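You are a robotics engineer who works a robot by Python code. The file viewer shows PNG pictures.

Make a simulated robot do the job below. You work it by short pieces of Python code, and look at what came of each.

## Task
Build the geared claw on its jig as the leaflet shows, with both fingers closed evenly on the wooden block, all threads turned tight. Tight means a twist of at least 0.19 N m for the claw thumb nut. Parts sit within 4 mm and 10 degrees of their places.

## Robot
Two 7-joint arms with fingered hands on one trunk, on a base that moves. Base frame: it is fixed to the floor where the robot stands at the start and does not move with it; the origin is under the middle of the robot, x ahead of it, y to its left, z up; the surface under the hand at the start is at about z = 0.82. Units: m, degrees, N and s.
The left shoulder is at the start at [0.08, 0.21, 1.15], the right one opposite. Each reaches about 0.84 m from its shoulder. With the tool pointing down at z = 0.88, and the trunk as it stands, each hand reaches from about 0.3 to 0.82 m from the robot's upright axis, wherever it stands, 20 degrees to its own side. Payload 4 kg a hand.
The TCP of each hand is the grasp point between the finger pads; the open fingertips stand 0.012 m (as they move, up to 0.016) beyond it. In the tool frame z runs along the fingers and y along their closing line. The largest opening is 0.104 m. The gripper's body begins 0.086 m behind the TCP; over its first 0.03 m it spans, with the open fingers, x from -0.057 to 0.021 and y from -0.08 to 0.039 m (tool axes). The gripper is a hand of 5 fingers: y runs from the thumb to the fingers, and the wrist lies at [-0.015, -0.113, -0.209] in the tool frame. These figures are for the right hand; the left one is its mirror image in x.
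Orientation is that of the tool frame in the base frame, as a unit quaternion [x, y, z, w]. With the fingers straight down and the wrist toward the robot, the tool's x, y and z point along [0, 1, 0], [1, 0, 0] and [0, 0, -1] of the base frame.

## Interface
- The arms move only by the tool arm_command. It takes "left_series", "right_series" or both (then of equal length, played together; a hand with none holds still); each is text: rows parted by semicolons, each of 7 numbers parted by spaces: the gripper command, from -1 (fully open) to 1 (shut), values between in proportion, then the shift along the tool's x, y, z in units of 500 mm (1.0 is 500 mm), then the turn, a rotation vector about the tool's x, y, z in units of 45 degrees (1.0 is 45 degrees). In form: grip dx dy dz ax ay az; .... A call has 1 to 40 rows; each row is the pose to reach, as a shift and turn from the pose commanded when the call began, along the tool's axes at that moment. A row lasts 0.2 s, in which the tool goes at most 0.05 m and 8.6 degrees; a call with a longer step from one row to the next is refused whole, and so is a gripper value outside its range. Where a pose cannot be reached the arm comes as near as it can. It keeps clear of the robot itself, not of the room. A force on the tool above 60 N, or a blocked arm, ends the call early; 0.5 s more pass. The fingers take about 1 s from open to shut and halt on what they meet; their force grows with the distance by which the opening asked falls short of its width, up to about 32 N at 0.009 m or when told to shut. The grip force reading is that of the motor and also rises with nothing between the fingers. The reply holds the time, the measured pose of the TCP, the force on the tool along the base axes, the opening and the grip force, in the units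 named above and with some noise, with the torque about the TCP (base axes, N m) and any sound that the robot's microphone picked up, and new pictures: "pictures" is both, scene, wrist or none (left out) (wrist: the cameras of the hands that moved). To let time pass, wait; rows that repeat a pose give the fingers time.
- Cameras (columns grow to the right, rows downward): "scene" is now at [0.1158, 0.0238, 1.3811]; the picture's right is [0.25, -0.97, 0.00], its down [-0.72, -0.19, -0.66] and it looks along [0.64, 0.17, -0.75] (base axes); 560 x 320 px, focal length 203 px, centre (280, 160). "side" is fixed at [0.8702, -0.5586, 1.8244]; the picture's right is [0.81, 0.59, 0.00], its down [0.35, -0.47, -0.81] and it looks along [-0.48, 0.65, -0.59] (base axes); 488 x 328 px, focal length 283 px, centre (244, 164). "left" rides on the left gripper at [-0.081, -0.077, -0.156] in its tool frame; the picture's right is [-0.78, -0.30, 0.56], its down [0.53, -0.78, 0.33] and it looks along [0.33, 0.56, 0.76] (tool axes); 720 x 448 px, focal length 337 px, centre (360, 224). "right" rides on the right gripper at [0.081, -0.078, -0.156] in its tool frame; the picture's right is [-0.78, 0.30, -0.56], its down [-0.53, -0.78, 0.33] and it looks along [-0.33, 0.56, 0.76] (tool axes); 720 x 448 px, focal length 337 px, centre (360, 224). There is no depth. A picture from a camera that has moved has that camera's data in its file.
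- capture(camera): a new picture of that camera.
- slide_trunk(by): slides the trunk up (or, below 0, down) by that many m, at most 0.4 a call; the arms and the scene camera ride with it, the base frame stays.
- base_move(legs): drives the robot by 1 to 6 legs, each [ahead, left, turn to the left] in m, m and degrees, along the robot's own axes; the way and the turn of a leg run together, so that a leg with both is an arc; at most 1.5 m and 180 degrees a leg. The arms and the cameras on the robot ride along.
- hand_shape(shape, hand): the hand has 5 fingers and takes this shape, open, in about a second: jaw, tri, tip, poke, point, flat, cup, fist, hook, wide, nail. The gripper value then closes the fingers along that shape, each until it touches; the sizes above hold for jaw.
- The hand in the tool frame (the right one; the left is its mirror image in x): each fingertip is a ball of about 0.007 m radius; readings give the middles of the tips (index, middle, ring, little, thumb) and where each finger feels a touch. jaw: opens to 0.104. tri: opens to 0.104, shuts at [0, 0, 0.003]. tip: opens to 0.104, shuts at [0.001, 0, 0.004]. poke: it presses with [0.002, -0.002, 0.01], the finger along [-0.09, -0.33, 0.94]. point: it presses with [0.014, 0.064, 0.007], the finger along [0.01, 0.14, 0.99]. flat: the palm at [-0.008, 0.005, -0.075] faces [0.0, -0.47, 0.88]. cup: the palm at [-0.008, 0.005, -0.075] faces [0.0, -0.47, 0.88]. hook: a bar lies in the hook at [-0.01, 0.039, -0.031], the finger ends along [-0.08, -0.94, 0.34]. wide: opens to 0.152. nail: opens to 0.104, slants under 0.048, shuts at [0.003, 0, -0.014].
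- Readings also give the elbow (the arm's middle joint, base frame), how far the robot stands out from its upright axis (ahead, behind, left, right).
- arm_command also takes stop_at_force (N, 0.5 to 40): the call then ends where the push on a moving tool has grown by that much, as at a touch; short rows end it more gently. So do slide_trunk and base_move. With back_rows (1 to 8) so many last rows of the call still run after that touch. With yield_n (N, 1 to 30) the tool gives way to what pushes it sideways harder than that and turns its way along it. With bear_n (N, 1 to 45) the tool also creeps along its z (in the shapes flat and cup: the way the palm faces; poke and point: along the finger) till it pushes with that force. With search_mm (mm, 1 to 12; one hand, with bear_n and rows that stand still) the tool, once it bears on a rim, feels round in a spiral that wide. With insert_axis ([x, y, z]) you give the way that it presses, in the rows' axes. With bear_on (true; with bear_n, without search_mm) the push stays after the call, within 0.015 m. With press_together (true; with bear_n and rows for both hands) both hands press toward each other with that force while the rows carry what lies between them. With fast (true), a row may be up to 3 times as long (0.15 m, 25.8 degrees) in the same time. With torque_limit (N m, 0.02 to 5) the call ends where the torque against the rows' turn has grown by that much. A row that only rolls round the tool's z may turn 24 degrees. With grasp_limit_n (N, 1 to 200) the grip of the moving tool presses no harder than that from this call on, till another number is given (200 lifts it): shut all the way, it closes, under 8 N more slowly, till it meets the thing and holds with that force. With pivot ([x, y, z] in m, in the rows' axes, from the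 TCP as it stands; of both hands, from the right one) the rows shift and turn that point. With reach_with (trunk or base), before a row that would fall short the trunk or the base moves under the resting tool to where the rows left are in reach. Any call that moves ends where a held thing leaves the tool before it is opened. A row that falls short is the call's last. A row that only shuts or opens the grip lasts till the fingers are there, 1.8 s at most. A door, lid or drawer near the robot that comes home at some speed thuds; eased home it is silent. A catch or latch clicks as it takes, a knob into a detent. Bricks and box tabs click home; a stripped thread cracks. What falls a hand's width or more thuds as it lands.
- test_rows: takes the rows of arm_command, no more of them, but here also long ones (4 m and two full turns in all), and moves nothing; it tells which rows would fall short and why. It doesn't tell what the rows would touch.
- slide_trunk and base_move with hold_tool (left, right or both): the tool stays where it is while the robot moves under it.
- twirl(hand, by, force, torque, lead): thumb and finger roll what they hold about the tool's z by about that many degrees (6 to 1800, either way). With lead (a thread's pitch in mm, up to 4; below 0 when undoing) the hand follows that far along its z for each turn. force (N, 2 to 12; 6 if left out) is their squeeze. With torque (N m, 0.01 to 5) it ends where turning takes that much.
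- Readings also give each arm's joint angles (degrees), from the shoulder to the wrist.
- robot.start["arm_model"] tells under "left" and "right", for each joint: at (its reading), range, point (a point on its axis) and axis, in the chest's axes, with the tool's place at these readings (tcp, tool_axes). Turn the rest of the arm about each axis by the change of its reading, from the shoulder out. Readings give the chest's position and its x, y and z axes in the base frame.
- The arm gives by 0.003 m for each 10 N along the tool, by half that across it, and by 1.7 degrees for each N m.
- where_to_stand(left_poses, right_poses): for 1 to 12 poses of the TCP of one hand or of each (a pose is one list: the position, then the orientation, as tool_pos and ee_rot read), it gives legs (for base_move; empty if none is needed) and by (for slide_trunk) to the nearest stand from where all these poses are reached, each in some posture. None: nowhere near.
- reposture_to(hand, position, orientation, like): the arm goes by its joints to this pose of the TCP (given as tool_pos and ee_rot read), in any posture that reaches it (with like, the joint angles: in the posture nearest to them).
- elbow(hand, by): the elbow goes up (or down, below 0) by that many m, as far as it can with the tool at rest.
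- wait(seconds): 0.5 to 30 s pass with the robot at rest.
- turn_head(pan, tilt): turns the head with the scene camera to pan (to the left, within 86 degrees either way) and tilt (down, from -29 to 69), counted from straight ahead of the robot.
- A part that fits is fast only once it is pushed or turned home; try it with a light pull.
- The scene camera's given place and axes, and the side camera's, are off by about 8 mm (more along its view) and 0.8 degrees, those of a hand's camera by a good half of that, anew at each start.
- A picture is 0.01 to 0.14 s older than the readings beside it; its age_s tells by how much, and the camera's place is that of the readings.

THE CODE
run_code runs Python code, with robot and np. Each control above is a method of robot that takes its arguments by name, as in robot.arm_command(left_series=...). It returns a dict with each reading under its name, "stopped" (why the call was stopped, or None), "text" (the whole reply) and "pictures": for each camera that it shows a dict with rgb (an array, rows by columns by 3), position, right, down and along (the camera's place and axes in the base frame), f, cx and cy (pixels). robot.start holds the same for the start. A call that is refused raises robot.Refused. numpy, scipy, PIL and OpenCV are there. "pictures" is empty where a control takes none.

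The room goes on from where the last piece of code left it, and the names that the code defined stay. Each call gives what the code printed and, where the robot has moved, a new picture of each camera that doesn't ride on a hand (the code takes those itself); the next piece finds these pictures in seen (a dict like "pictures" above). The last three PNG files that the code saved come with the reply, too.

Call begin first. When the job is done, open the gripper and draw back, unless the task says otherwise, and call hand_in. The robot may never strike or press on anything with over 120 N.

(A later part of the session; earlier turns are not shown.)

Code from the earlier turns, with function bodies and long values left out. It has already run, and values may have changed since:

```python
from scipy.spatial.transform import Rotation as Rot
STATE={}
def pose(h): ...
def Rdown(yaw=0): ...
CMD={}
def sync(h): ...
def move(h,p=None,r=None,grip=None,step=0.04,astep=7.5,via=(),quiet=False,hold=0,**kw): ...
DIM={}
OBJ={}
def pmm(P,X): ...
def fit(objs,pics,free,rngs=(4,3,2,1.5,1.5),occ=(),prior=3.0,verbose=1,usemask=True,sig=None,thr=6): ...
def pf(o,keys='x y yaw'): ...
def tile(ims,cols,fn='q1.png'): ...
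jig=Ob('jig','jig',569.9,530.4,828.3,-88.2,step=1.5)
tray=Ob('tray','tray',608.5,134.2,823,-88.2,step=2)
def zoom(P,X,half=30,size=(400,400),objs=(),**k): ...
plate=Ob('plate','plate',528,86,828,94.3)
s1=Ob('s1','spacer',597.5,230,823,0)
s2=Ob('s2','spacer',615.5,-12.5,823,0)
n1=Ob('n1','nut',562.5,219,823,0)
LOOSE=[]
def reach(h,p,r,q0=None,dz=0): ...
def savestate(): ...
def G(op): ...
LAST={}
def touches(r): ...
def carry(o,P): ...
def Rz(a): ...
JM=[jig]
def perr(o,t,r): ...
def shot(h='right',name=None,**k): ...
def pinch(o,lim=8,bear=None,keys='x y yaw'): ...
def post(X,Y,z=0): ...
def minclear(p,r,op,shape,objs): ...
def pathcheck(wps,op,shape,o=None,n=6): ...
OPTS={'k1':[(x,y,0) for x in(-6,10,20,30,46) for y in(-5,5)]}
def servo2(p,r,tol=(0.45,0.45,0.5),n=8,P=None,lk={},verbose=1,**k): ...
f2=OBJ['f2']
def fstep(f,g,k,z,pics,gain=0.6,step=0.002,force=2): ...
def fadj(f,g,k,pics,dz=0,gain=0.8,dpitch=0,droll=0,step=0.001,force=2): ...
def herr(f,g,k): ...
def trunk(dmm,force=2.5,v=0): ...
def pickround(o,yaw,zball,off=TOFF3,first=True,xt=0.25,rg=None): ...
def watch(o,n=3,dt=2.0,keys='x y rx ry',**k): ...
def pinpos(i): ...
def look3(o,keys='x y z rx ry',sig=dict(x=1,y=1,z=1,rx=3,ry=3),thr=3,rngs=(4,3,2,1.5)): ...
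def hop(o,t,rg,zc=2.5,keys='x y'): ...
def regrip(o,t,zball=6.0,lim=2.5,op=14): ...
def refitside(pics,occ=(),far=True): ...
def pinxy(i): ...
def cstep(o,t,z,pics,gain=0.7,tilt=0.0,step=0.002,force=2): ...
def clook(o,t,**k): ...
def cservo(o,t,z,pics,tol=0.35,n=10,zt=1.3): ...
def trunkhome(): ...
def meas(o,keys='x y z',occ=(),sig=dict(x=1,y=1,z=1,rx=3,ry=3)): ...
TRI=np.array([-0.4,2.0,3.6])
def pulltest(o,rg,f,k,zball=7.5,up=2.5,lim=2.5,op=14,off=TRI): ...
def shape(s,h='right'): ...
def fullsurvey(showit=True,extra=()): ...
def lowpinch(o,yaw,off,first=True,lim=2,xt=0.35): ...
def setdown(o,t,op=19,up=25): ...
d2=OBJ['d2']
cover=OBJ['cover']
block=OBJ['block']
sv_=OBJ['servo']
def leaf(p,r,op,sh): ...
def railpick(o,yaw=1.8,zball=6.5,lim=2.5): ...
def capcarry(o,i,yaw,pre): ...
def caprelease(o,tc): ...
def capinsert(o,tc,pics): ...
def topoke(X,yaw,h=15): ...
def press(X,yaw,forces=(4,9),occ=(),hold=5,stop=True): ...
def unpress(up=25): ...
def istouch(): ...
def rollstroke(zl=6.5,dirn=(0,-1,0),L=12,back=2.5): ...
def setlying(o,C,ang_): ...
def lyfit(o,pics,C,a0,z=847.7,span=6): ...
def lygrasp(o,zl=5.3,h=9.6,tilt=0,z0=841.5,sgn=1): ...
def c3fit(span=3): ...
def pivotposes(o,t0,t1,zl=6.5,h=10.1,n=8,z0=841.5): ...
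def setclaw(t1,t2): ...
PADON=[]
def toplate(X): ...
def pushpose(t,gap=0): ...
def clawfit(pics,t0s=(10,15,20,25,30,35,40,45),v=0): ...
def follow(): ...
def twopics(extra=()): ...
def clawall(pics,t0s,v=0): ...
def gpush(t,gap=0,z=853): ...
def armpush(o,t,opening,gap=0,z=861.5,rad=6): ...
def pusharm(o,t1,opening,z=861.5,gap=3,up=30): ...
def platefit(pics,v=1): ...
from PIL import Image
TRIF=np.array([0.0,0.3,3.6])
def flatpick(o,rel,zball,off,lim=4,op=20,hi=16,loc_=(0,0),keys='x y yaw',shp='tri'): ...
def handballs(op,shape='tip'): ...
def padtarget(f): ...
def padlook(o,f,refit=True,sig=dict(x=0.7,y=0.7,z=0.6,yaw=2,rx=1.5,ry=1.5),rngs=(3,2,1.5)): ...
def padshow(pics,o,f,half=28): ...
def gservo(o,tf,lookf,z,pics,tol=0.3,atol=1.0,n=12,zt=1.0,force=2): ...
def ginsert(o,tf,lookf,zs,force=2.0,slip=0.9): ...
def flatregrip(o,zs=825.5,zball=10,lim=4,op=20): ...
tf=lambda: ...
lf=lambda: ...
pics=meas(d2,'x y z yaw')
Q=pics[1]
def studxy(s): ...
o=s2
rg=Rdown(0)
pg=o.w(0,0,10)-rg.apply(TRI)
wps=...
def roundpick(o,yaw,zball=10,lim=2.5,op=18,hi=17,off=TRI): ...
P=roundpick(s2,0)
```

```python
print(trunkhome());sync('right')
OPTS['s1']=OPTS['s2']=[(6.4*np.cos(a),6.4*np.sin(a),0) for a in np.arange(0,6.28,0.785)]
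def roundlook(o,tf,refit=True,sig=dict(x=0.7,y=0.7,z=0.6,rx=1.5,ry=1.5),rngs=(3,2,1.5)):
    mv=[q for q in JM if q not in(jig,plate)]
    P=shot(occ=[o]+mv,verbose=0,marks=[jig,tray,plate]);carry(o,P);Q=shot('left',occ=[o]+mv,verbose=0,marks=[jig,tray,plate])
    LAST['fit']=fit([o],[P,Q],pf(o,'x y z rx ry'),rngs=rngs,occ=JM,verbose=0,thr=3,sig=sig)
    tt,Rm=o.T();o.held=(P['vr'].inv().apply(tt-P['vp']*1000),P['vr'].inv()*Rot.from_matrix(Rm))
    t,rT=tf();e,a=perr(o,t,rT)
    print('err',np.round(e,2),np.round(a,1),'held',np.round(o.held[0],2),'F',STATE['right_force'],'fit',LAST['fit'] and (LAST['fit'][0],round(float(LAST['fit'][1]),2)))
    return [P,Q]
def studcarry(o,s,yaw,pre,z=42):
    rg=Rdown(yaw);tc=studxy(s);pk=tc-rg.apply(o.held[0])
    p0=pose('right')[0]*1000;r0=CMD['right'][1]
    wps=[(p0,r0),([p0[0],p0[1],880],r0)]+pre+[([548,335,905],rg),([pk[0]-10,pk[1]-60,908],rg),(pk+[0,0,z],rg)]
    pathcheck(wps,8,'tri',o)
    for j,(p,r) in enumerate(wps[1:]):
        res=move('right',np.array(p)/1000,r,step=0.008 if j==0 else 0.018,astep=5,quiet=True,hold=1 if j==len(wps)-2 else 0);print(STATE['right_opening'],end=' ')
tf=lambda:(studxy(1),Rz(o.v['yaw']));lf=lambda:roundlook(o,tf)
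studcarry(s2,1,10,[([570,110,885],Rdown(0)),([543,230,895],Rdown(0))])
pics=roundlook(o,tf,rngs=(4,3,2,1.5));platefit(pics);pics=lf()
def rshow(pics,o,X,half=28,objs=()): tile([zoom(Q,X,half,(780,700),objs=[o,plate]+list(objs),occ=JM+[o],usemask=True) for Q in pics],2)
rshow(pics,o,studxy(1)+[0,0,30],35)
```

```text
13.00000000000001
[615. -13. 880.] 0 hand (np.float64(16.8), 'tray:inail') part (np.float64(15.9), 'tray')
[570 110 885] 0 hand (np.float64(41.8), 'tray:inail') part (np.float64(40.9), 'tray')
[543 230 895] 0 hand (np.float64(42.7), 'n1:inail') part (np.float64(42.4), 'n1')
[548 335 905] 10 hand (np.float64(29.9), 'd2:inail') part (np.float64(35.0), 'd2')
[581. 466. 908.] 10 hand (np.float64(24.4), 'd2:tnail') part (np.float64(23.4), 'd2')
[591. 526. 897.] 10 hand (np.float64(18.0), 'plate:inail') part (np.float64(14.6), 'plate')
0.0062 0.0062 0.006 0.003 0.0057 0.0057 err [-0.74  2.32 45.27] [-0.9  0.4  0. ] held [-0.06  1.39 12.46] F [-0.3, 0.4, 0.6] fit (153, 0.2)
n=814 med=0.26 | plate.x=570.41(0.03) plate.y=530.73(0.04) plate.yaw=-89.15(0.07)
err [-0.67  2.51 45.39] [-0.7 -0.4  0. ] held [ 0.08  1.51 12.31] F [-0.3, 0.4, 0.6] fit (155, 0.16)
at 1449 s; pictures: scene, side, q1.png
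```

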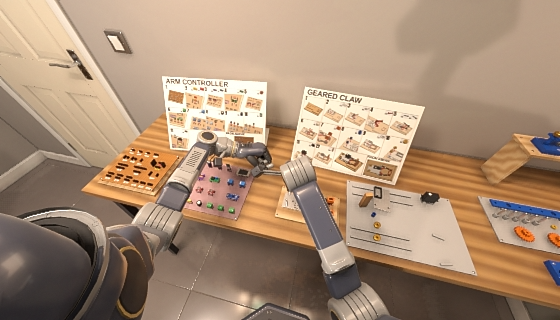

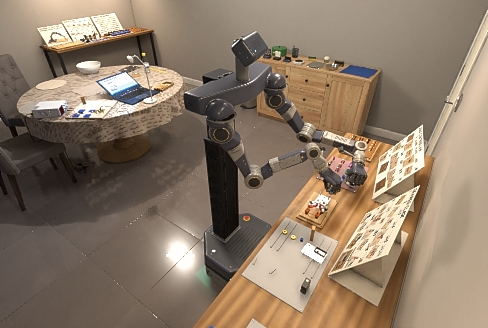

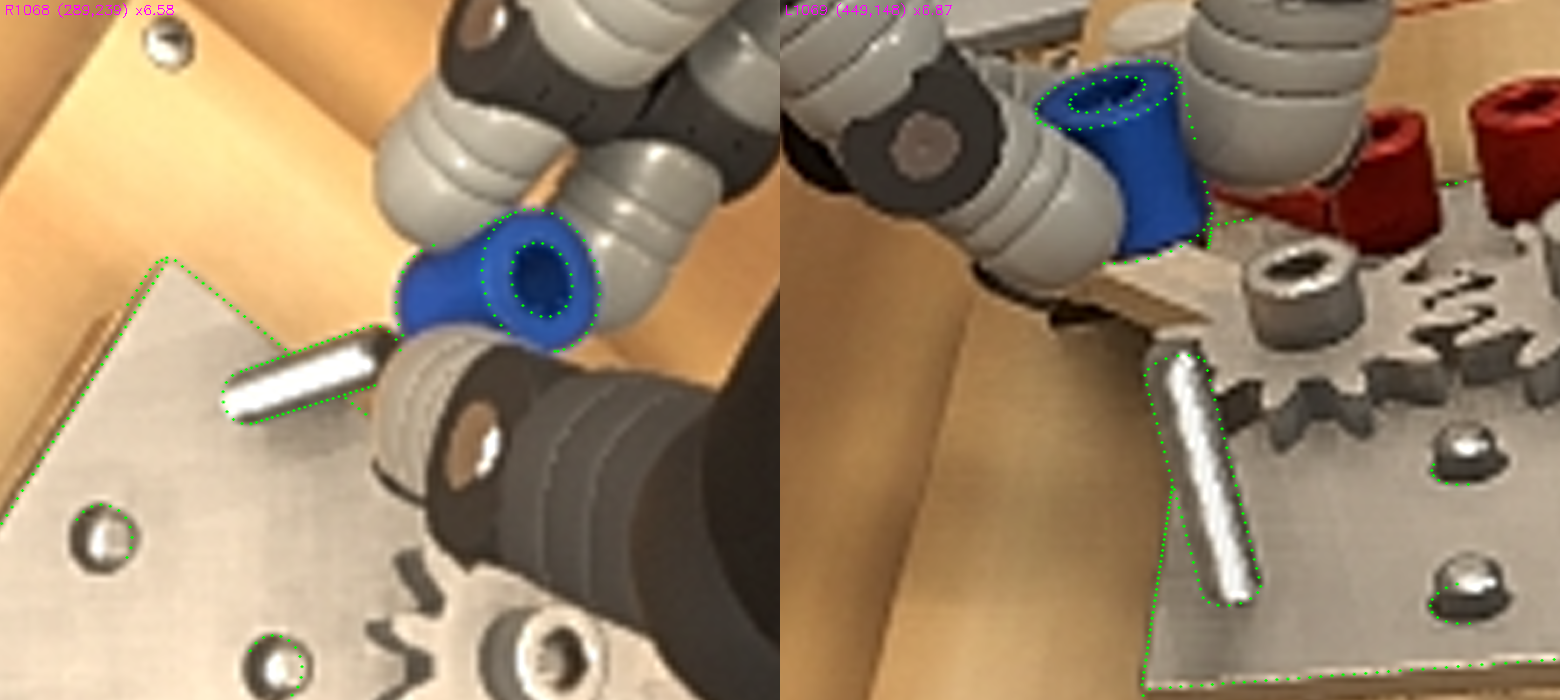

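```python
pics=gservo(o,tf,lf,36,pics,tol=1.0,atol=1.6,n=2)
pics=gservo(o,tf,lf,32.8,pics,zt=1.3,atol=1.6,n=14)
e,a=perr(o,*tf())
if np.abs(e[:2]).max()<0.4:
    pics,ok=ginsert(o,tf,lf,(27.5,23,15,8,2.5))
rshow(pics,o,o.w(0,0,7),30)
```

```text
err [-0.43 -0.63 36.26] [-0.9 -0.6  0. ] held [ 0.08  1.47 12.22] F [-0.1, 0.3, 0.6] fit (152, 0.2)
err [ 0.22 -0.23 32.78] [-1.  -0.5  0. ] held [ 0.02  1.53 12.29] F [0.7, 0.6, 0.4] fit (155, 0.19)
[] F [-0.6, 1.0, 0.6]
err [ 0.46  0.21 27.68] [-1.  -0.5  0. ] held [ 0.03  1.59 12.23] F [-0.6, 1.0, 0.6] fit (151, 0.19)
[] F [-0.5, 0.3, -0.2]
err [ 0.32 -0.3  22.75] [-0.9 -0.7  0. ] held [-0.11  1.81 12.38] F [-0.5, 0.3, -0.2] fit (143, 0.2)
[] F [-0.5, 0.6, -0.2]
err [ 0.53 -0.09 15.09] [-0.8 -1.   0. ] held [-0.17  1.86 12.43] F [-0.5, 0.6, -0.2] fit (147, 0.17)
[] F [0.3, -0.3, -0.2]
err [0.59 0.22 8.67] [-1.6 -1.2  0. ] held [-0.04  1.77 12.44] F [0.3, -0.3, -0.2] fit (113, 0.15)
[] F [0.2, 0.4, 0.0]
err [ 0.11 -0.12  1.7 ] [-1.4 -1.3  0. ] held [ 0.1   1.75 12.36] F [0.2, 0.4, 0.0] fit (108, 0.17)
at 1457 s; pictures: scene, side, q1.png
```

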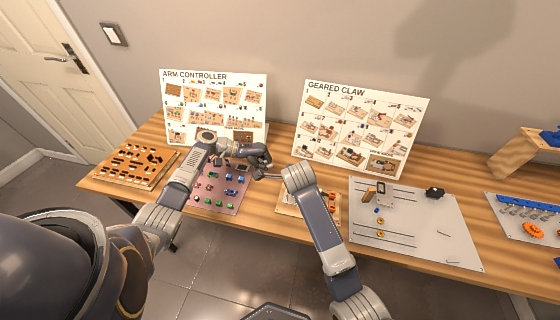

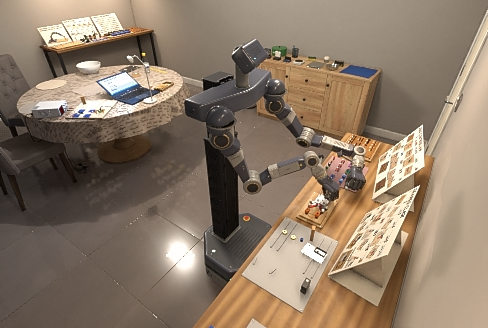

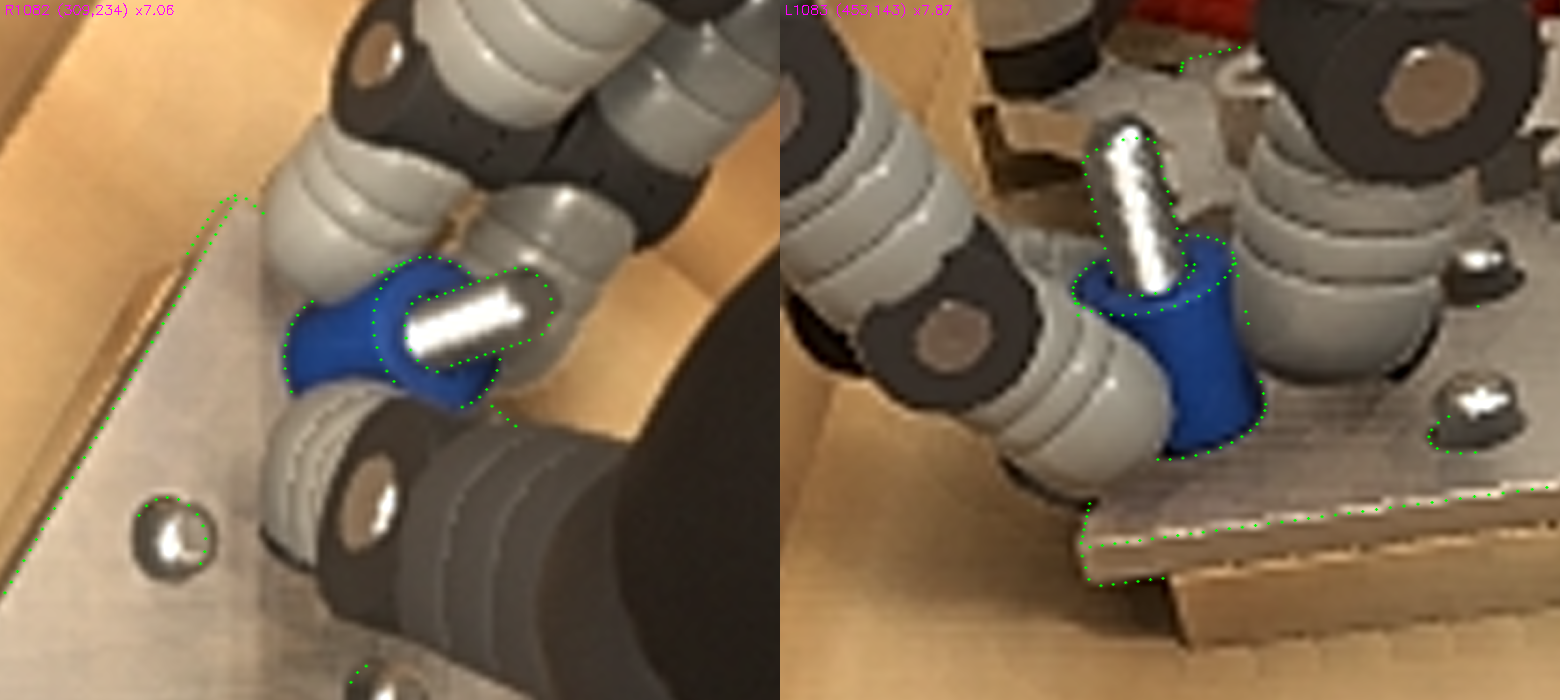

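```python
def roundrelease(o,t,op=17,up=22):
    move('right',grip=G(op),hold=2,quiet=True);print('trunk',trunkhome())
    move('right',CMD['right'][0]+[0,0,up/1000],step=0.006,hold=1,quiet=True)
    o.v.update(x=t[0],y=t[1],z=t[2],rx=0,ry=0)
    pics=meas(o,'x y z');print(np.round(o.w(0,0,0)-t,2))
    if o not in JM: JM.append(o)
    return pics
pics=roundrelease(s2,studxy(1));savestate()
o=s1;rg=Rdown(-78);pg=o.w(0,0,10)-rg.apply(TRI);sync('right')
wps=[(pose('right')[0]*1000,CMD['right'][1]),([570,440,915],Rdown(0)),([545,330,920],Rdown(-20)),([545,240,915],Rdown(-60)),(pg+[-15,-5,55],rg),(pg+[0,0,30],rg),(pg,rg)]
pathcheck(wps,18,'tri')
# camera and wrist clearance to the block
for p,r_ in wps: print(np.round(np.array(p)+r_.apply([81,-78,-156])))
```

```text
trunk 31.00000000000003
n=157 med=0.12 | s2.x=592.51(0.09) s2.y=525.12(0.13) s2.z=841.62(0.18)
[-0.11  0.04  0.12]
[570 440 915] 0 hand (np.float64(29.4), 'plate:inail') part (99, '')
[545 330 920] -20 hand (np.float64(36.3), 'd2:tnail') part (99, '')
[545 240 915] -60 hand (np.float64(44.9), 'block:index') part (99, '')
[583. 227. 894.] -78 hand (np.float64(36.6), 'block:thumb') part (99, '')
[598. 232. 869.] -78 hand (np.float64(18.0), 'block:thumb') part (99, '')
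[598. 232. 839.] -78 hand (np.float64(0.9), 'tray:inail') part (99, '')
[ 500.  590. 1066.]
[ 492.  521. 1071.]
[ 499.  433. 1076.]
[ 576.  348. 1071.]
[ 646.  320. 1050.]
[ 661.  325. 1025.]
[661. 325. 995.]
at 1461 s; pictures: scene, side
```

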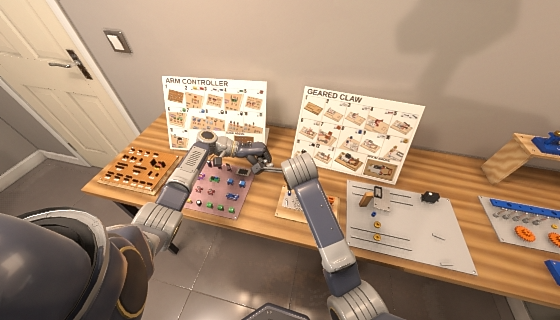

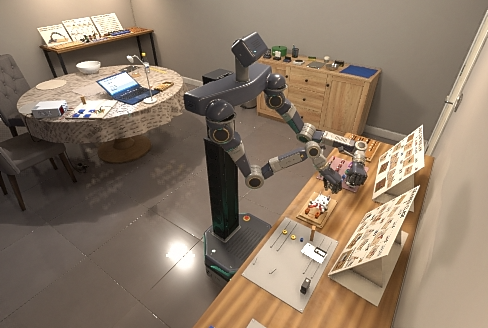

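```python
for yw in (-85,-78,-72,-66,-60):
    rg=Rdown(yw);pg=o.w(0,0,10)-rg.apply(TRI);print(yw,[minclear(pg,rg,18,'tri',[q]) for q in(block,cover,n1)])
rg=Rdown(-70);pg=o.w(0,0,10)-rg.apply(TRI)
wps=[([570,440,915],Rdown(0)),([545,330,920],Rdown(-20)),([545,240,915],Rdown(-60)),(pg+[-15,-5,55],rg),(pg+[0,0,28],rg)]
for j,(p,r_) in enumerate(wps): move('right',np.array(p)/1000,r_,step=0.025 if j<3 else 0.012,quiet=True,hold=1 if j==4 else 0,grip=G(18))
P=servo2(pg+[0,0,20],rg,tol=(1,1,1.5),lk=dict(occ=[o]),step=0.006)
fit([o],[P],pf(o,'x y'),thr=3,rngs=(3,2,1.5),occ=[q for q in LOOSE if q is not o])
tile([zoom(P,o.w(0,0,7),25,(700,640),objs=[o]),zoom(P,o.w(0,0,7),120,(700,640),objs=[o,block,cover,n1])],2)
```

```text
-85 [(np.float64(9.7), 'block:thumb'), (np.float64(10.0), 'cover:index'), (np.float64(13.1), 'n1:middle')]
-78 [(np.float64(13.3), 'block:thumb'), (np.float64(8.1), 'cover:index'), (np.float64(15.1), 'n1:middle')]
-72 [(np.float64(16.5), 'block:thumb'), (np.float64(6.5), 'cover:index'), (np.float64(16.8), 'n1:middle')]
-66 [(np.float64(19.7), 'block:thumb'), (np.float64(5.1), 'cover:index'), (np.float64(18.4), 'n1:middle')]
-60 [(np.float64(23.1), 'block:thumb'), (np.float64(3.9), 'cover:index'), (np.float64(20.1), 'n1:middle')]
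servo2 1 err [ 0.18 -0.91  0.56] [-0.07 -0.15 -0.03] F [0.5, 0.6, -0.4]
n=53 med=0.21 | s1.x=598.03(0.13) s1.y=229.95(0.13)
at 1469 s; pictures: scene, side, q1.png
```

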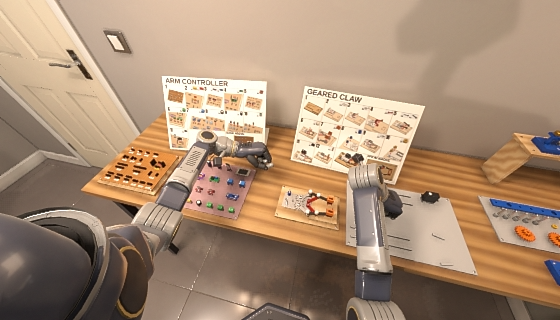

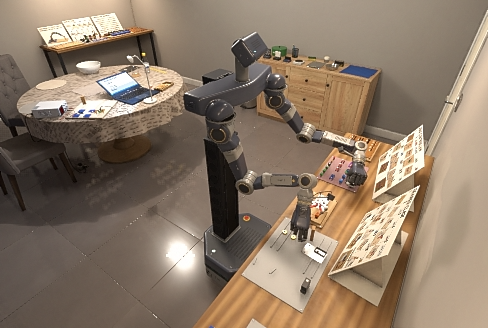

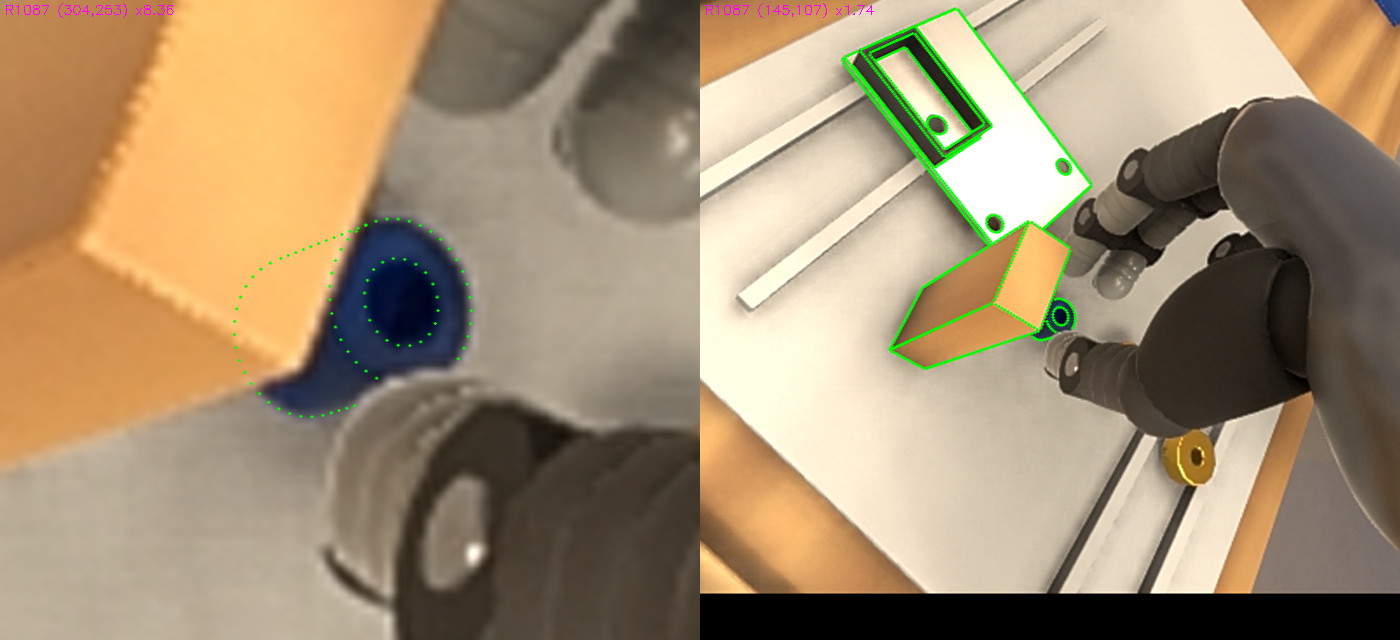

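```python
P=servo2(pg+[0,0,17],rg,tol=(0.5,0.5,1.5),P=P,lk=dict(occ=[o,block]),step=0.003)
d=pg[2]-P['vp'][2]*1000;r=trunk(d,2.5,1)
P=shot(occ=[o,block],verbose=0);print('before pinch',np.round(P['vr'].inv().apply(o.w(0,0,0)-P['vp']*1000),2),touches(robot.wait(seconds=0.5)))
P=pinch(o,2.5,keys='x y')
o.held=(np.array([-0.4,1.9,o.held[0][2]]),o.held[1])
trunk(4,None);print(touches(robot.wait(seconds=0.5)))
print(trunkhome());sync('right')
p0=pose('right')[0]*1000
move('right',(p0+[-22,-22,8])/1000,step=0.008,hold=1,quiet=True)
P=watch(o,1,0.5,keys='x y z rx ry');print(touches(robot.wait(seconds=0.5)))
tile([zoom(P,o.w(0,0,7),25,(700,640),objs=[o],usemask=True)],1)
```

```text
servo2 2 err [ 0.4  -0.25  0.54] [-0.09 -0.13 -0.03] F [-0.4, 0.3, 0.2]
[] F [-0.4, -0.3, -0.1]
before pinch [-0.23  1.77 14.13] []
R t=1474 p=[0.5983 0.2304 0.8401] yaw=-70.1 z=[ 0.002 -0.002 -1.   ] F=[-0.1, 0.2, 0.2] T=[-0.01, -0.01, -0.02] op=0.0027 gf=2.6
[[8.9, 7.9, 5.0], [-7.6, 9.8, 4.4], [0.1, -11.9, 3.3]] ['right_touch: [[0.0048, 0.0031, 0.0045], [-0.0033, 0.0062, 0.0042], -, -, [-0.0015, -0.0055, 0.0037]]']
loc R1091: edges 2366 (0.21) pts 14 (0.54) tool=[597.6  231.74 839.59] sd=[0.02 0.03 0.05] | -meas [-0.7  1.3 -0.5] [ 0.   -0.01  0.04] | -cmd [ 0.7  0.9 -0.7] [-0.21 -0.33 -0.11]
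n=18 med=0.13 | s1.x=597.82(0.24) s1.y=230.49(0.26)
in hand [-0.25  1.22 14.07] x-axis angle 19.96 tilt [0.11 0.13]
['right_touch: [[0.0065, 0.0041, 0.0038], [-0.0042, 0.0063, 0.004], -, -, [0.0004, -0.005, 0.0035]]']
14.000000000000012
0.0026 1.7 in hand [-0.14  1.56 14.1 ] x-axis angle 19.97 tilt [ 1.89 -0.2 ]
['right_touch: [[0.0059, 0.004, 0.0038], [-0.0034, 0.0063, 0.0038], -, -, [0.0, -0.0048, 0.0038]]']
at 1479 s; pictures: scene, side, q1.png
```

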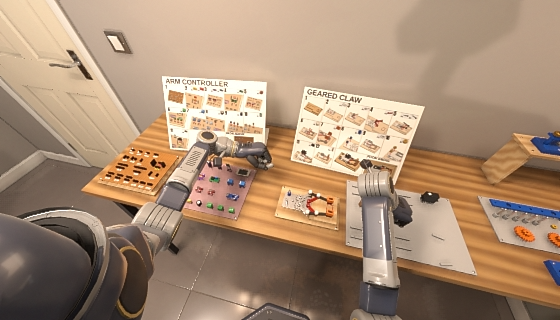

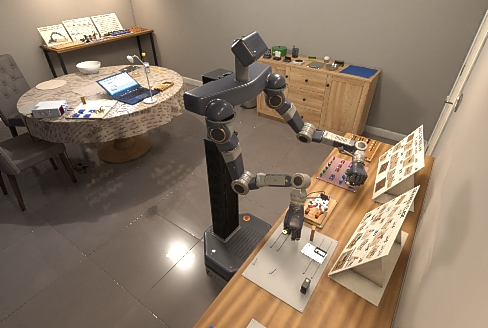

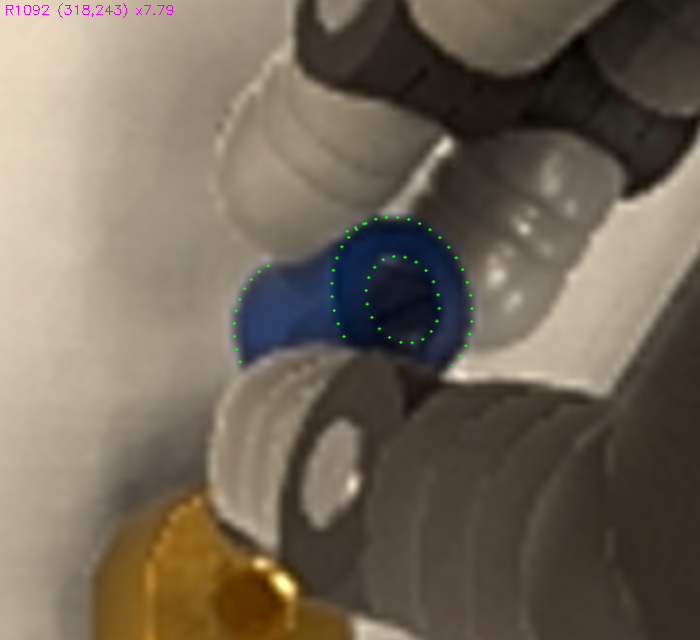

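```python
DIM['plate']['sh']=33.0
try: plate.cache=None
except Exception as e: pass
for yw in (0,15,30,45):
    rg=Rdown(yw);pg=studxy(-1)+[0,0,1.5]-rg.apply(o.held[0]);print(yw,[minclear(pg+[0,0,dz],rg,17,'tri',JM) for dz in(0,4)],minclear(pg,rg,17,'tri',[s2]))
tf=lambda:(studxy(-1),Rz(o.v['yaw']));lf=lambda:roundlook(o,tf)
studcarry(s1,-1,20,[([545,215,895],Rdown(-30)),([540,270,900],Rdown(0))])
pics=roundlook(o,tf,rngs=(4,3,2,1.5));platefit(pics);pics=lf()
pics=gservo(o,tf,lf,36,pics,tol=1.0,atol=1.6,n=2)
pics=gservo(o,tf,lf,32.8,pics,zt=1.3,atol=1.6,n=14)
rshow(pics,o,studxy(-1)+[0,0,30],35)
```

```text
0 [(np.float64(2.5), 'jig:inail'), (np.float64(6.3), 'jig:inail')] (np.float64(8.2), 's2:index')
15 [(np.float64(2.5), 'plate:inail'), (np.float64(5.0), 'plate:middle')] (np.float64(5.8), 's2:middle')
30 [(np.float64(2.5), 'plate:inail'), (np.float64(6.4), 'jig:mnail')] (np.float64(6.9), 's2:middle')
45 [(np.float64(2.1), 'jig:mnail'), (np.float64(6.1), 'jig:mnail')] (np.float64(11.2), 's2:middle')
[576. 208. 880.] -70 hand (np.float64(14.7), 'n1:tnail') part (np.float64(14.0), 'n1')
[545 215 895] -30 hand (np.float64(30.2), 'n1:tnail') part (np.float64(29.2), 'n1')
[540 270 900] 0 hand (np.float64(44.3), 'block:index') part (np.float64(43.7), 'n1')
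[548 335 905] 20 hand (np.float64(28.5), 'd2:inail') part (np.float64(33.7), 'd2')
[537. 464. 908.] 20 hand (np.float64(23.6), 'd2:inail') part (np.float64(22.7), 'd2')
[547. 524. 898.] 20 hand (np.float64(16.4), 'plate:inail') part (np.float64(13.3), 'plate')
0.0026 0.0041 0.0041 0.004 0.004 0.0017 err [ 4.   -1.76 43.33] [-2.1  0.2  0. ] held [-0.91  2.11 14.19] F [-0.2, 0.0, -0.1] fit (112, 0.18)
n=662 med=0.30 | plate.x=570.52(0.04) plate.y=530.62(0.05) plate.yaw=-89.49(0.10)
err [ 3.96 -1.88 43.3 ] [-2.4  0.3  0. ] held [-1.01  2.11 14.21] F [-0.2, 0.0, -0.1] fit (111, 0.16)
err [-2.28 -0.22 35.81] [-0.5 -0.3  0. ] held [-1.05  2.04 14.09] F [-0.1, -0.5, 0.6] fit (104, 0.19)
err [-0.41 -0.29 35.94] [-0.5 -0.4  0. ] held [-1.06  2.11 14.16] F [-0.4, 0.4, -0.5] fit (93, 0.17)
err [-0.08  0.15 33.05] [-0.6 -0.4  0. ] held [-1.07  2.1  14.12] F [0.3, -0.1, 0.3] fit (109, 0.18)
at 1492 s; pictures: scene, side, q1.png
```

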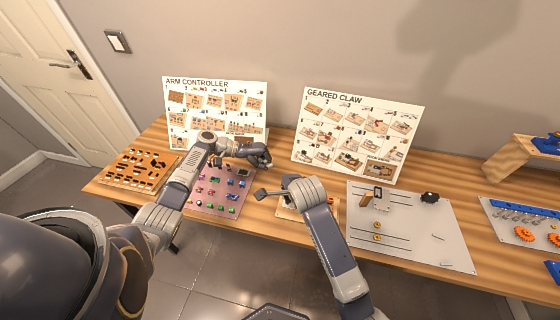

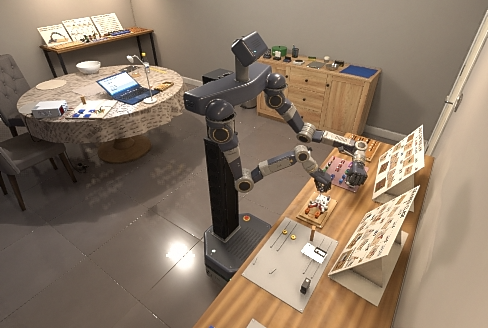

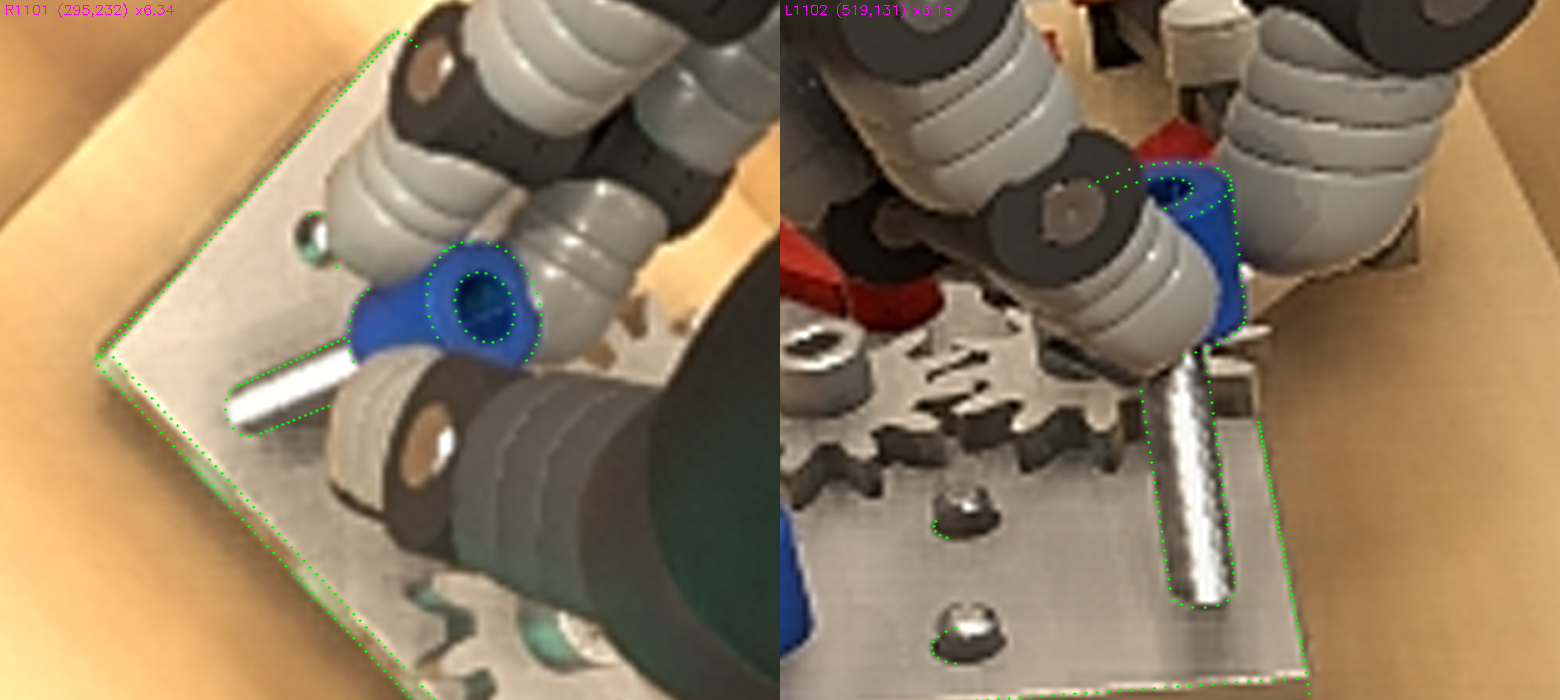

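```python
pics,ok=ginsert(o,tf,lf,(27.5,23,15,8,2.5))
rshow(pics,o,o.w(0,0,7),30)
if ok or perr(o,*tf())[0][2]<16:
    pics=roundrelease(s1,studxy(-1));savestate()
    tile([zoom(Q,post(6,0,0)*[1,1,0]+[0,0,852],45,(780,700),objs=[s1,s2,plate],occ=JM,usemask=True) for Q in pics],2,'q2.png')
```

```text
[] F [-0.1, -0.1, -0.6]
err [ 0.31 -0.17 28.73] [-1.5  1.6 -0. ] held [-1.06  1.97 13.54] F [-0.1, -0.1, -0.6] fit (125, 0.22)
[] F [-0.3, 0.0, 0.6]
err [-0.12 -0.63 22.66] [-2.   2.6  0. ] held [-1.16  1.8  13.56] F [-0.3, 0.0, 0.6] fit (123, 0.26)
[] F [-0.4, -0.6, -0.3]
err [-0.54 -0.58 15.34] [-2.5  3.1 -0. ] held [-1.34  1.68 13.57] F [-0.4, -0.6, -0.3] fit (122, 0.22)
[] F [-0.2, 0.3, 0.0]
err [-0.09 -0.63  8.15] [-3.1  2.9  0. ] held [-1.33  1.52 13.49] F [-0.2, 0.3, 0.0] fit (86, 0.17)
[] F [-0.1, -0.1, -1.0]
err [-0.14 -0.65  2.25] [-2.6  3.   0. ] held [-1.32  1.59 13.69] F [-0.1, -0.1, -1.0] fit (80, 0.23)
trunk 32.00000000000003
n=156 med=0.16 | s1.x=548.36(0.07) s1.y=524.28(0.10) s1.z=841.67(0.14)
[-0.09 -0.16  0.17]
at 1502 s; pictures: scene, side, q1.png, q2.png
```

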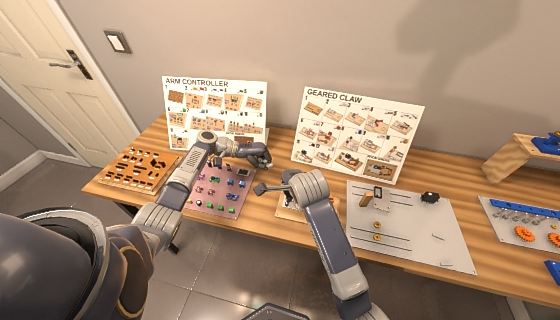

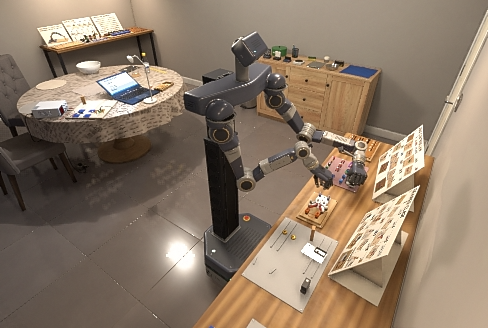

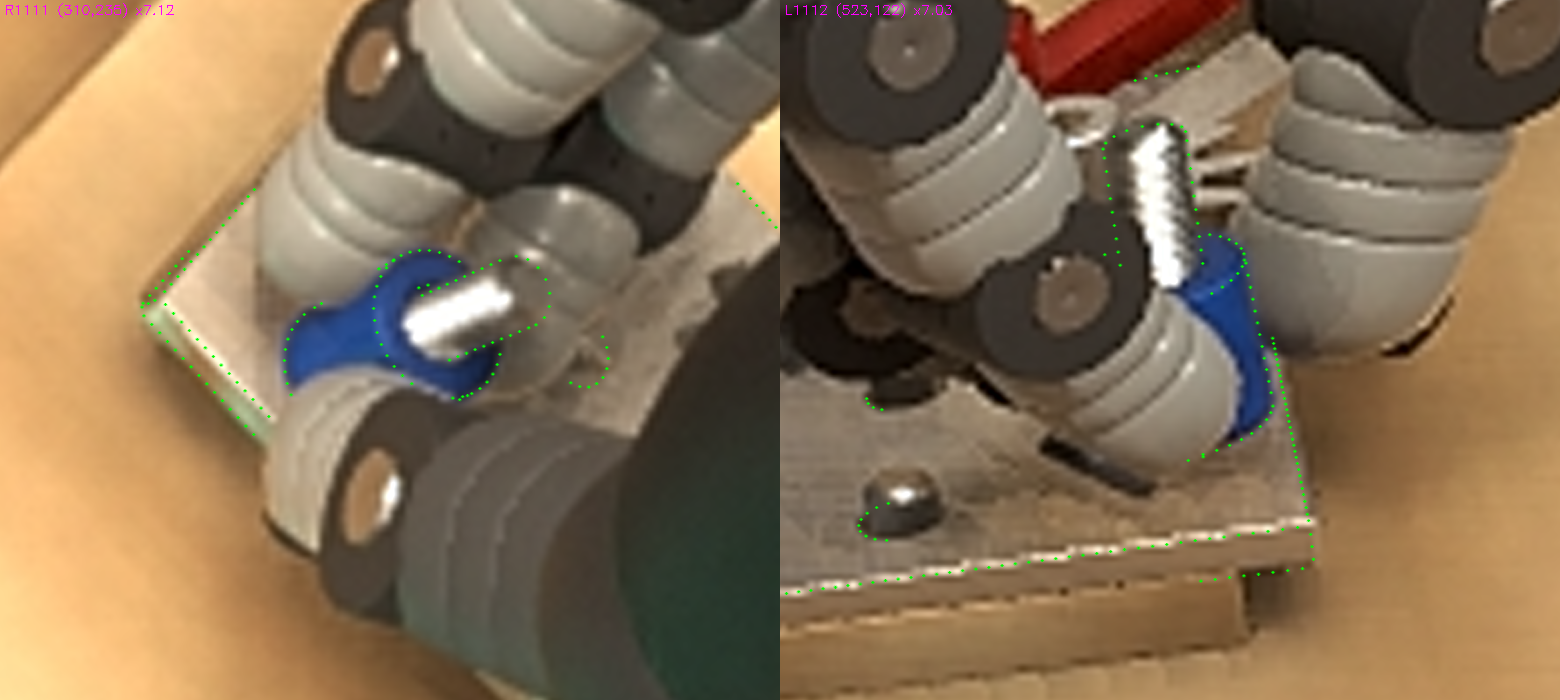

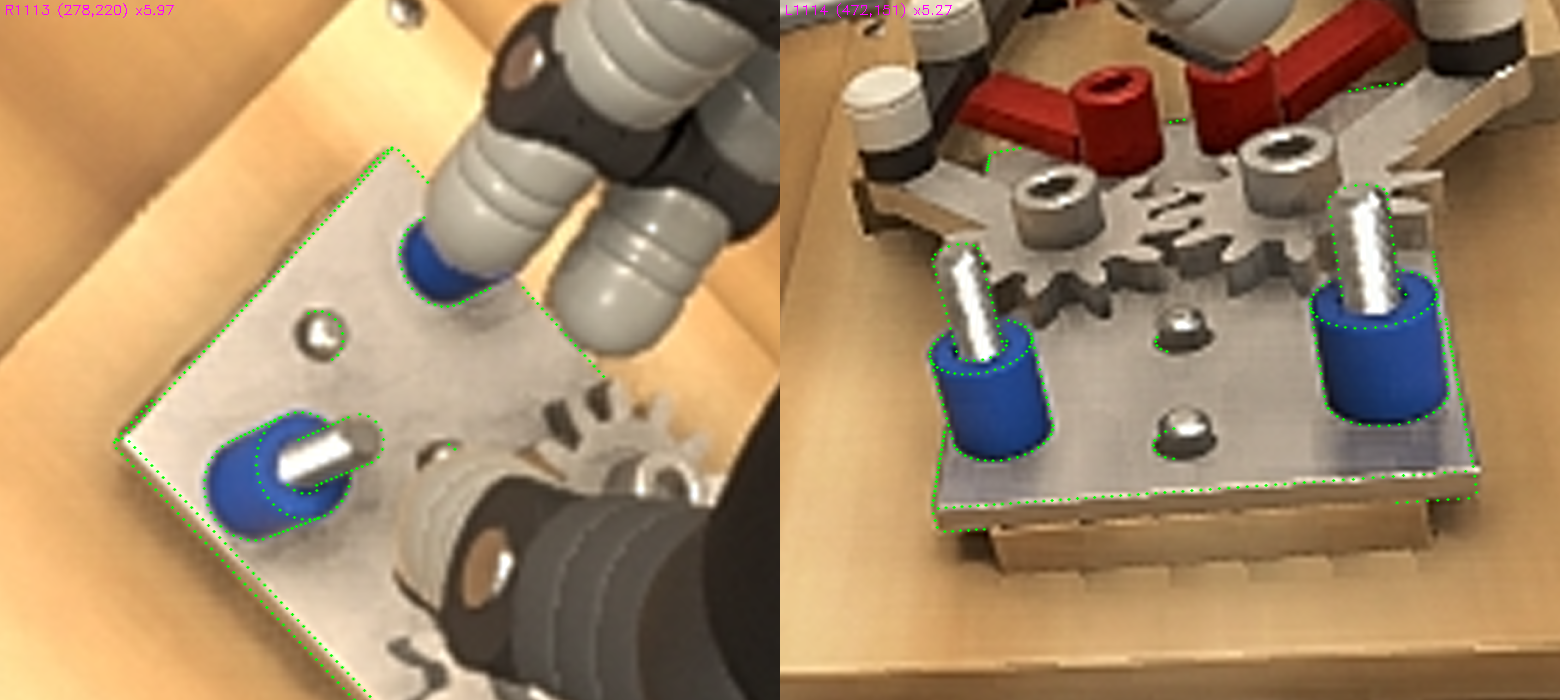

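```python
o=cover
print([np.round(block.w(x,y,0)[:2],1) for x in(-12,12) for y in(-6.7,6.7)])
for k in('yb1','yb2'):
    for Y in(-35,35):
        A=tray.w(-100,DIM['tray'][k],0);B=tray.w(0,DIM['tray'][k],0);Rm=o.T()[1];a=Rm.T@(A-o.w(0,0,0));b=Rm.T@(B-o.w(0,0,0));u=(Y-a[1])/(b[1]-a[1]);print(k,Y,np.round(a+u*(b-a),1))
for X in (12,15,18,21,24,55):
    rg=Rdown(o.v['yaw']+90);pg=o.w(X,0,2.6)-rg.apply(TRIF)
    print(X,[minclear(pg,rg,op,'tri',[block]) for op in(57,64)],minclear(pg+[0,0,25],rg,64,'tri',[block]),[minclear(pg,rg,op,'tri',[tray]) for op in(57,64)],reach('right',pg/1000,rg),leaf(pg,rg,64,'tri'))
B,nm=handballs(57,'tri');print([(n,np.round(b,1).tolist()) for n,b in zip(nm,B) if b[2]>-12])
```

```text
[array([618.2, 274. ]), array([630.9, 278.4]), array([626. , 251.3]), array([638.7, 255.6])]
yb1 -35 [ 38.6 -35.   -7.2]
yb1 35 [33.1 35.  -7.2]
yb2 -35 [ 72.7 -35.   -7.2]
yb2 35 [67.2 35.  -7.2]
12 [(np.float64(1.4), 'block:index'), (np.float64(-0.3), 'block:index')] (np.float64(-0.3), 'block:index') [(np.float64(0.3), 'tray:inail'), (np.float64(0.3), 'tray:inail')] 33 76.3
15 [(np.float64(3.2), 'block:index'), (np.float64(1.8), 'block:index')] (np.float64(1.8), 'block:index') [(np.float64(0.3), 'tray:inail'), (np.float64(0.3), 'tray:middle')] 33 73.7
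18 [(np.float64(5.4), 'block:index'), (np.float64(4.3), 'block:index')] (np.float64(4.3), 'block:index') [(np.float64(-2.0), 'tray:middle'), (np.float64(-2.2), 'tray:middle')] 33 71.1
21 [(np.float64(7.9), 'block:index'), (np.float64(6.9), 'block:index')] (np.float64(6.9), 'block:index') [(np.float64(-3.8), 'tray:mnail'), (np.float64(-3.9), 'tray:mnail')] 32 68.5
24 [(np.float64(10.5), 'block:index'), (np.float64(9.7), 'block:index')] (np.float64(9.7), 'block:index') [(np.float64(-3.8), 'tray:middle'), (np.float64(-3.8), 'tray:middle')] 32 65.9
55 [(np.float64(40.3), 'block:index'), (np.float64(40.0), 'block:index')] (np.float64(40.0), 'block:index') [(np.float64(-3.7), 'tray:middle'), (np.float64(-3.9), 'tray:mnail')] 12 39.1
[('index', [8.5, 35.8, 3.9, 6.8]), ('index', [8.5, 38.1, 1.2, 6.8]), ('index', [8.5, 40.3, -1.6, 6.9]), ('index', [8.6, 42.6, -4.3, 7.0]), ('index', [8.6, 44.8, -7.0, 7.0]), ('index', [8.6, 44.8, -7.0, 7.0]), ('thumb', [0.0, -36.8, 3.4, 7.7]), ('thumb', [0.1, -38.4, -1.6, 8.0]), ('thumb', [0.4, -40.1, -6.5, 8.4]), ('thumb', [0.7, -41.7, -11.5, 8.7]), ('middle', [-8.5, 35.8, 3.9, 6.8]), ('middle', [-8.5, 38.1, 1.2, 6.8]), ('middle', [-8.5, 40.3, -1.6, 6.9]), ('middle', [-8.6, 42.6, -4.3, 7.0]), ('middle', [-8.6, 44.8, -7.0, 7.0]), ('middle', [-8.6, 44.8, -7.0, 7.0]), ('inail', [6.0, 38.8, 11.3, 1.8]), ('inail', [11.0, 38.8, 11.3, 1.8]), ('tnail', [-3.0, -40.3, 11.0, 1.8]), ('tnail', [3.0, -40.3, 11.0, 1.8]), ('inail', [8.5, 41.8, 7.0, 2.0]), ('tnail', [0.0, -43.8, 6.0, 2.0]), ('mnail', [-11.0, 38.8, 11.3, 1.8]), ('mnail', [-6.0, 38.8, 11.3, 1.8]), ('mnail', [-8.5, 41.8, 7.0, 2.0]), ('mnail', [-11.5, 40.8, 8.0, 2.0])]
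at 1502 s; pictures: none, as the robot has not moved
```

```python
sync('right')
rg=Rdown(o.v['yaw']+90)
def covpush(gap,X=42,z=10.3): return o.w(X,27.8+6.8+gap,z)-rg.apply([0,handballs(72,'tri')[0][0][1],3.9])
pg=covpush(3);print(np.round(pg,1),minclear(pg,rg,72,'tri',[block]),minclear(pg,rg,72,'tri',[tray]),minclear(pg,rg,72,'tri',[o]),reach('right',pg/1000,rg),leaf(pg,rg,72,'tri'),leaf(pg+[0,0,60],rg,72,'tri'))
pe=pg+[0,-28,0];print(minclear(pe,rg,72,'tri',[sv_]),reach('right',pe/1000,rg),reach('right',(pg+[0,0,70])/1000,rg))
wps=[(pose('right')[0]*1000,CMD['right'][1]),([550,440,925],Rdown(20)),([560,320,945],Rdown(45)),([610,200,945],Rdown(80)),(pg+[0,-5,75],rg),(pg+[0,0,25],rg)]
pathcheck(wps,72,'tri')
```

```text
[679.4 192.6 846.5] (np.float64(27.8), 'block:index') (np.float64(1.8), 'tray:inail') (np.float64(3.0), 'cover:middle') 23 54.3 84.5
(np.float64(50.0), 'servo:thumb') 17 28
[550 440 925] 20 hand (np.float64(26.4), 'plate:mnail') part (99, '')
[560 320 945] 45 hand (np.float64(50.1), 'c4:mnail') part (99, '')
[610 200 945] 80 hand (np.float64(31.7), 'block:mnail') part (99, '')
[679. 188. 922.] 87 hand (np.float64(24.0), 'block:inail') part (99, '')
[679. 193. 872.] 87 hand (np.float64(17.8), 'cover:middle') part (99, '')
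at 1502 s; pictures: none, as the robot has not moved
```

```python
for j,(p,r_) in enumerate(wps[1:]): move('right',np.array(p)/1000,r_,step=0.025 if j<3 else 0.015,quiet=True,hold=1 if j==4 else 0,grip=G(17) if j==0 else G(72))
print(STATE['right_fingertips'],STATE['right_opening'])
P=servo2(pg+[0,0,18],rg,tol=(1,1,1.5),lk=dict(occ=[o]),step=0.006)
fit([o],[P],pf(o,'x y yaw'),thr=3,rngs=(3,2,1.5),occ=[q for q in LOOSE if q is not o])
tile([zoom(P,o.w(30,0,3),70,(780,700),objs=[o,tray]),zoom(P,o.w(0,0,7),140,(780,700),objs=[o,block])],2)
```

```text
[[0.0088, 0.0432, 0.0041], [-0.0091, 0.0431, 0.0044], [-0.0243, -0.0066, -0.0561], [-0.0364, -0.0082, -0.0628], [-0.0004, -0.0439, 0.0029]] 0.0704
servo2 1 err [ 0.06  0.59 -0.22] [ 0.31  0.2  -0.09] F [0.4, 0.4, 0.8]
n=787 med=0.29 | cover.x=637.94(0.04) cover.y=200.42(0.05) cover.yaw=-2.65(0.07)
at 1512 s; pictures: scene, side, q1.png
```

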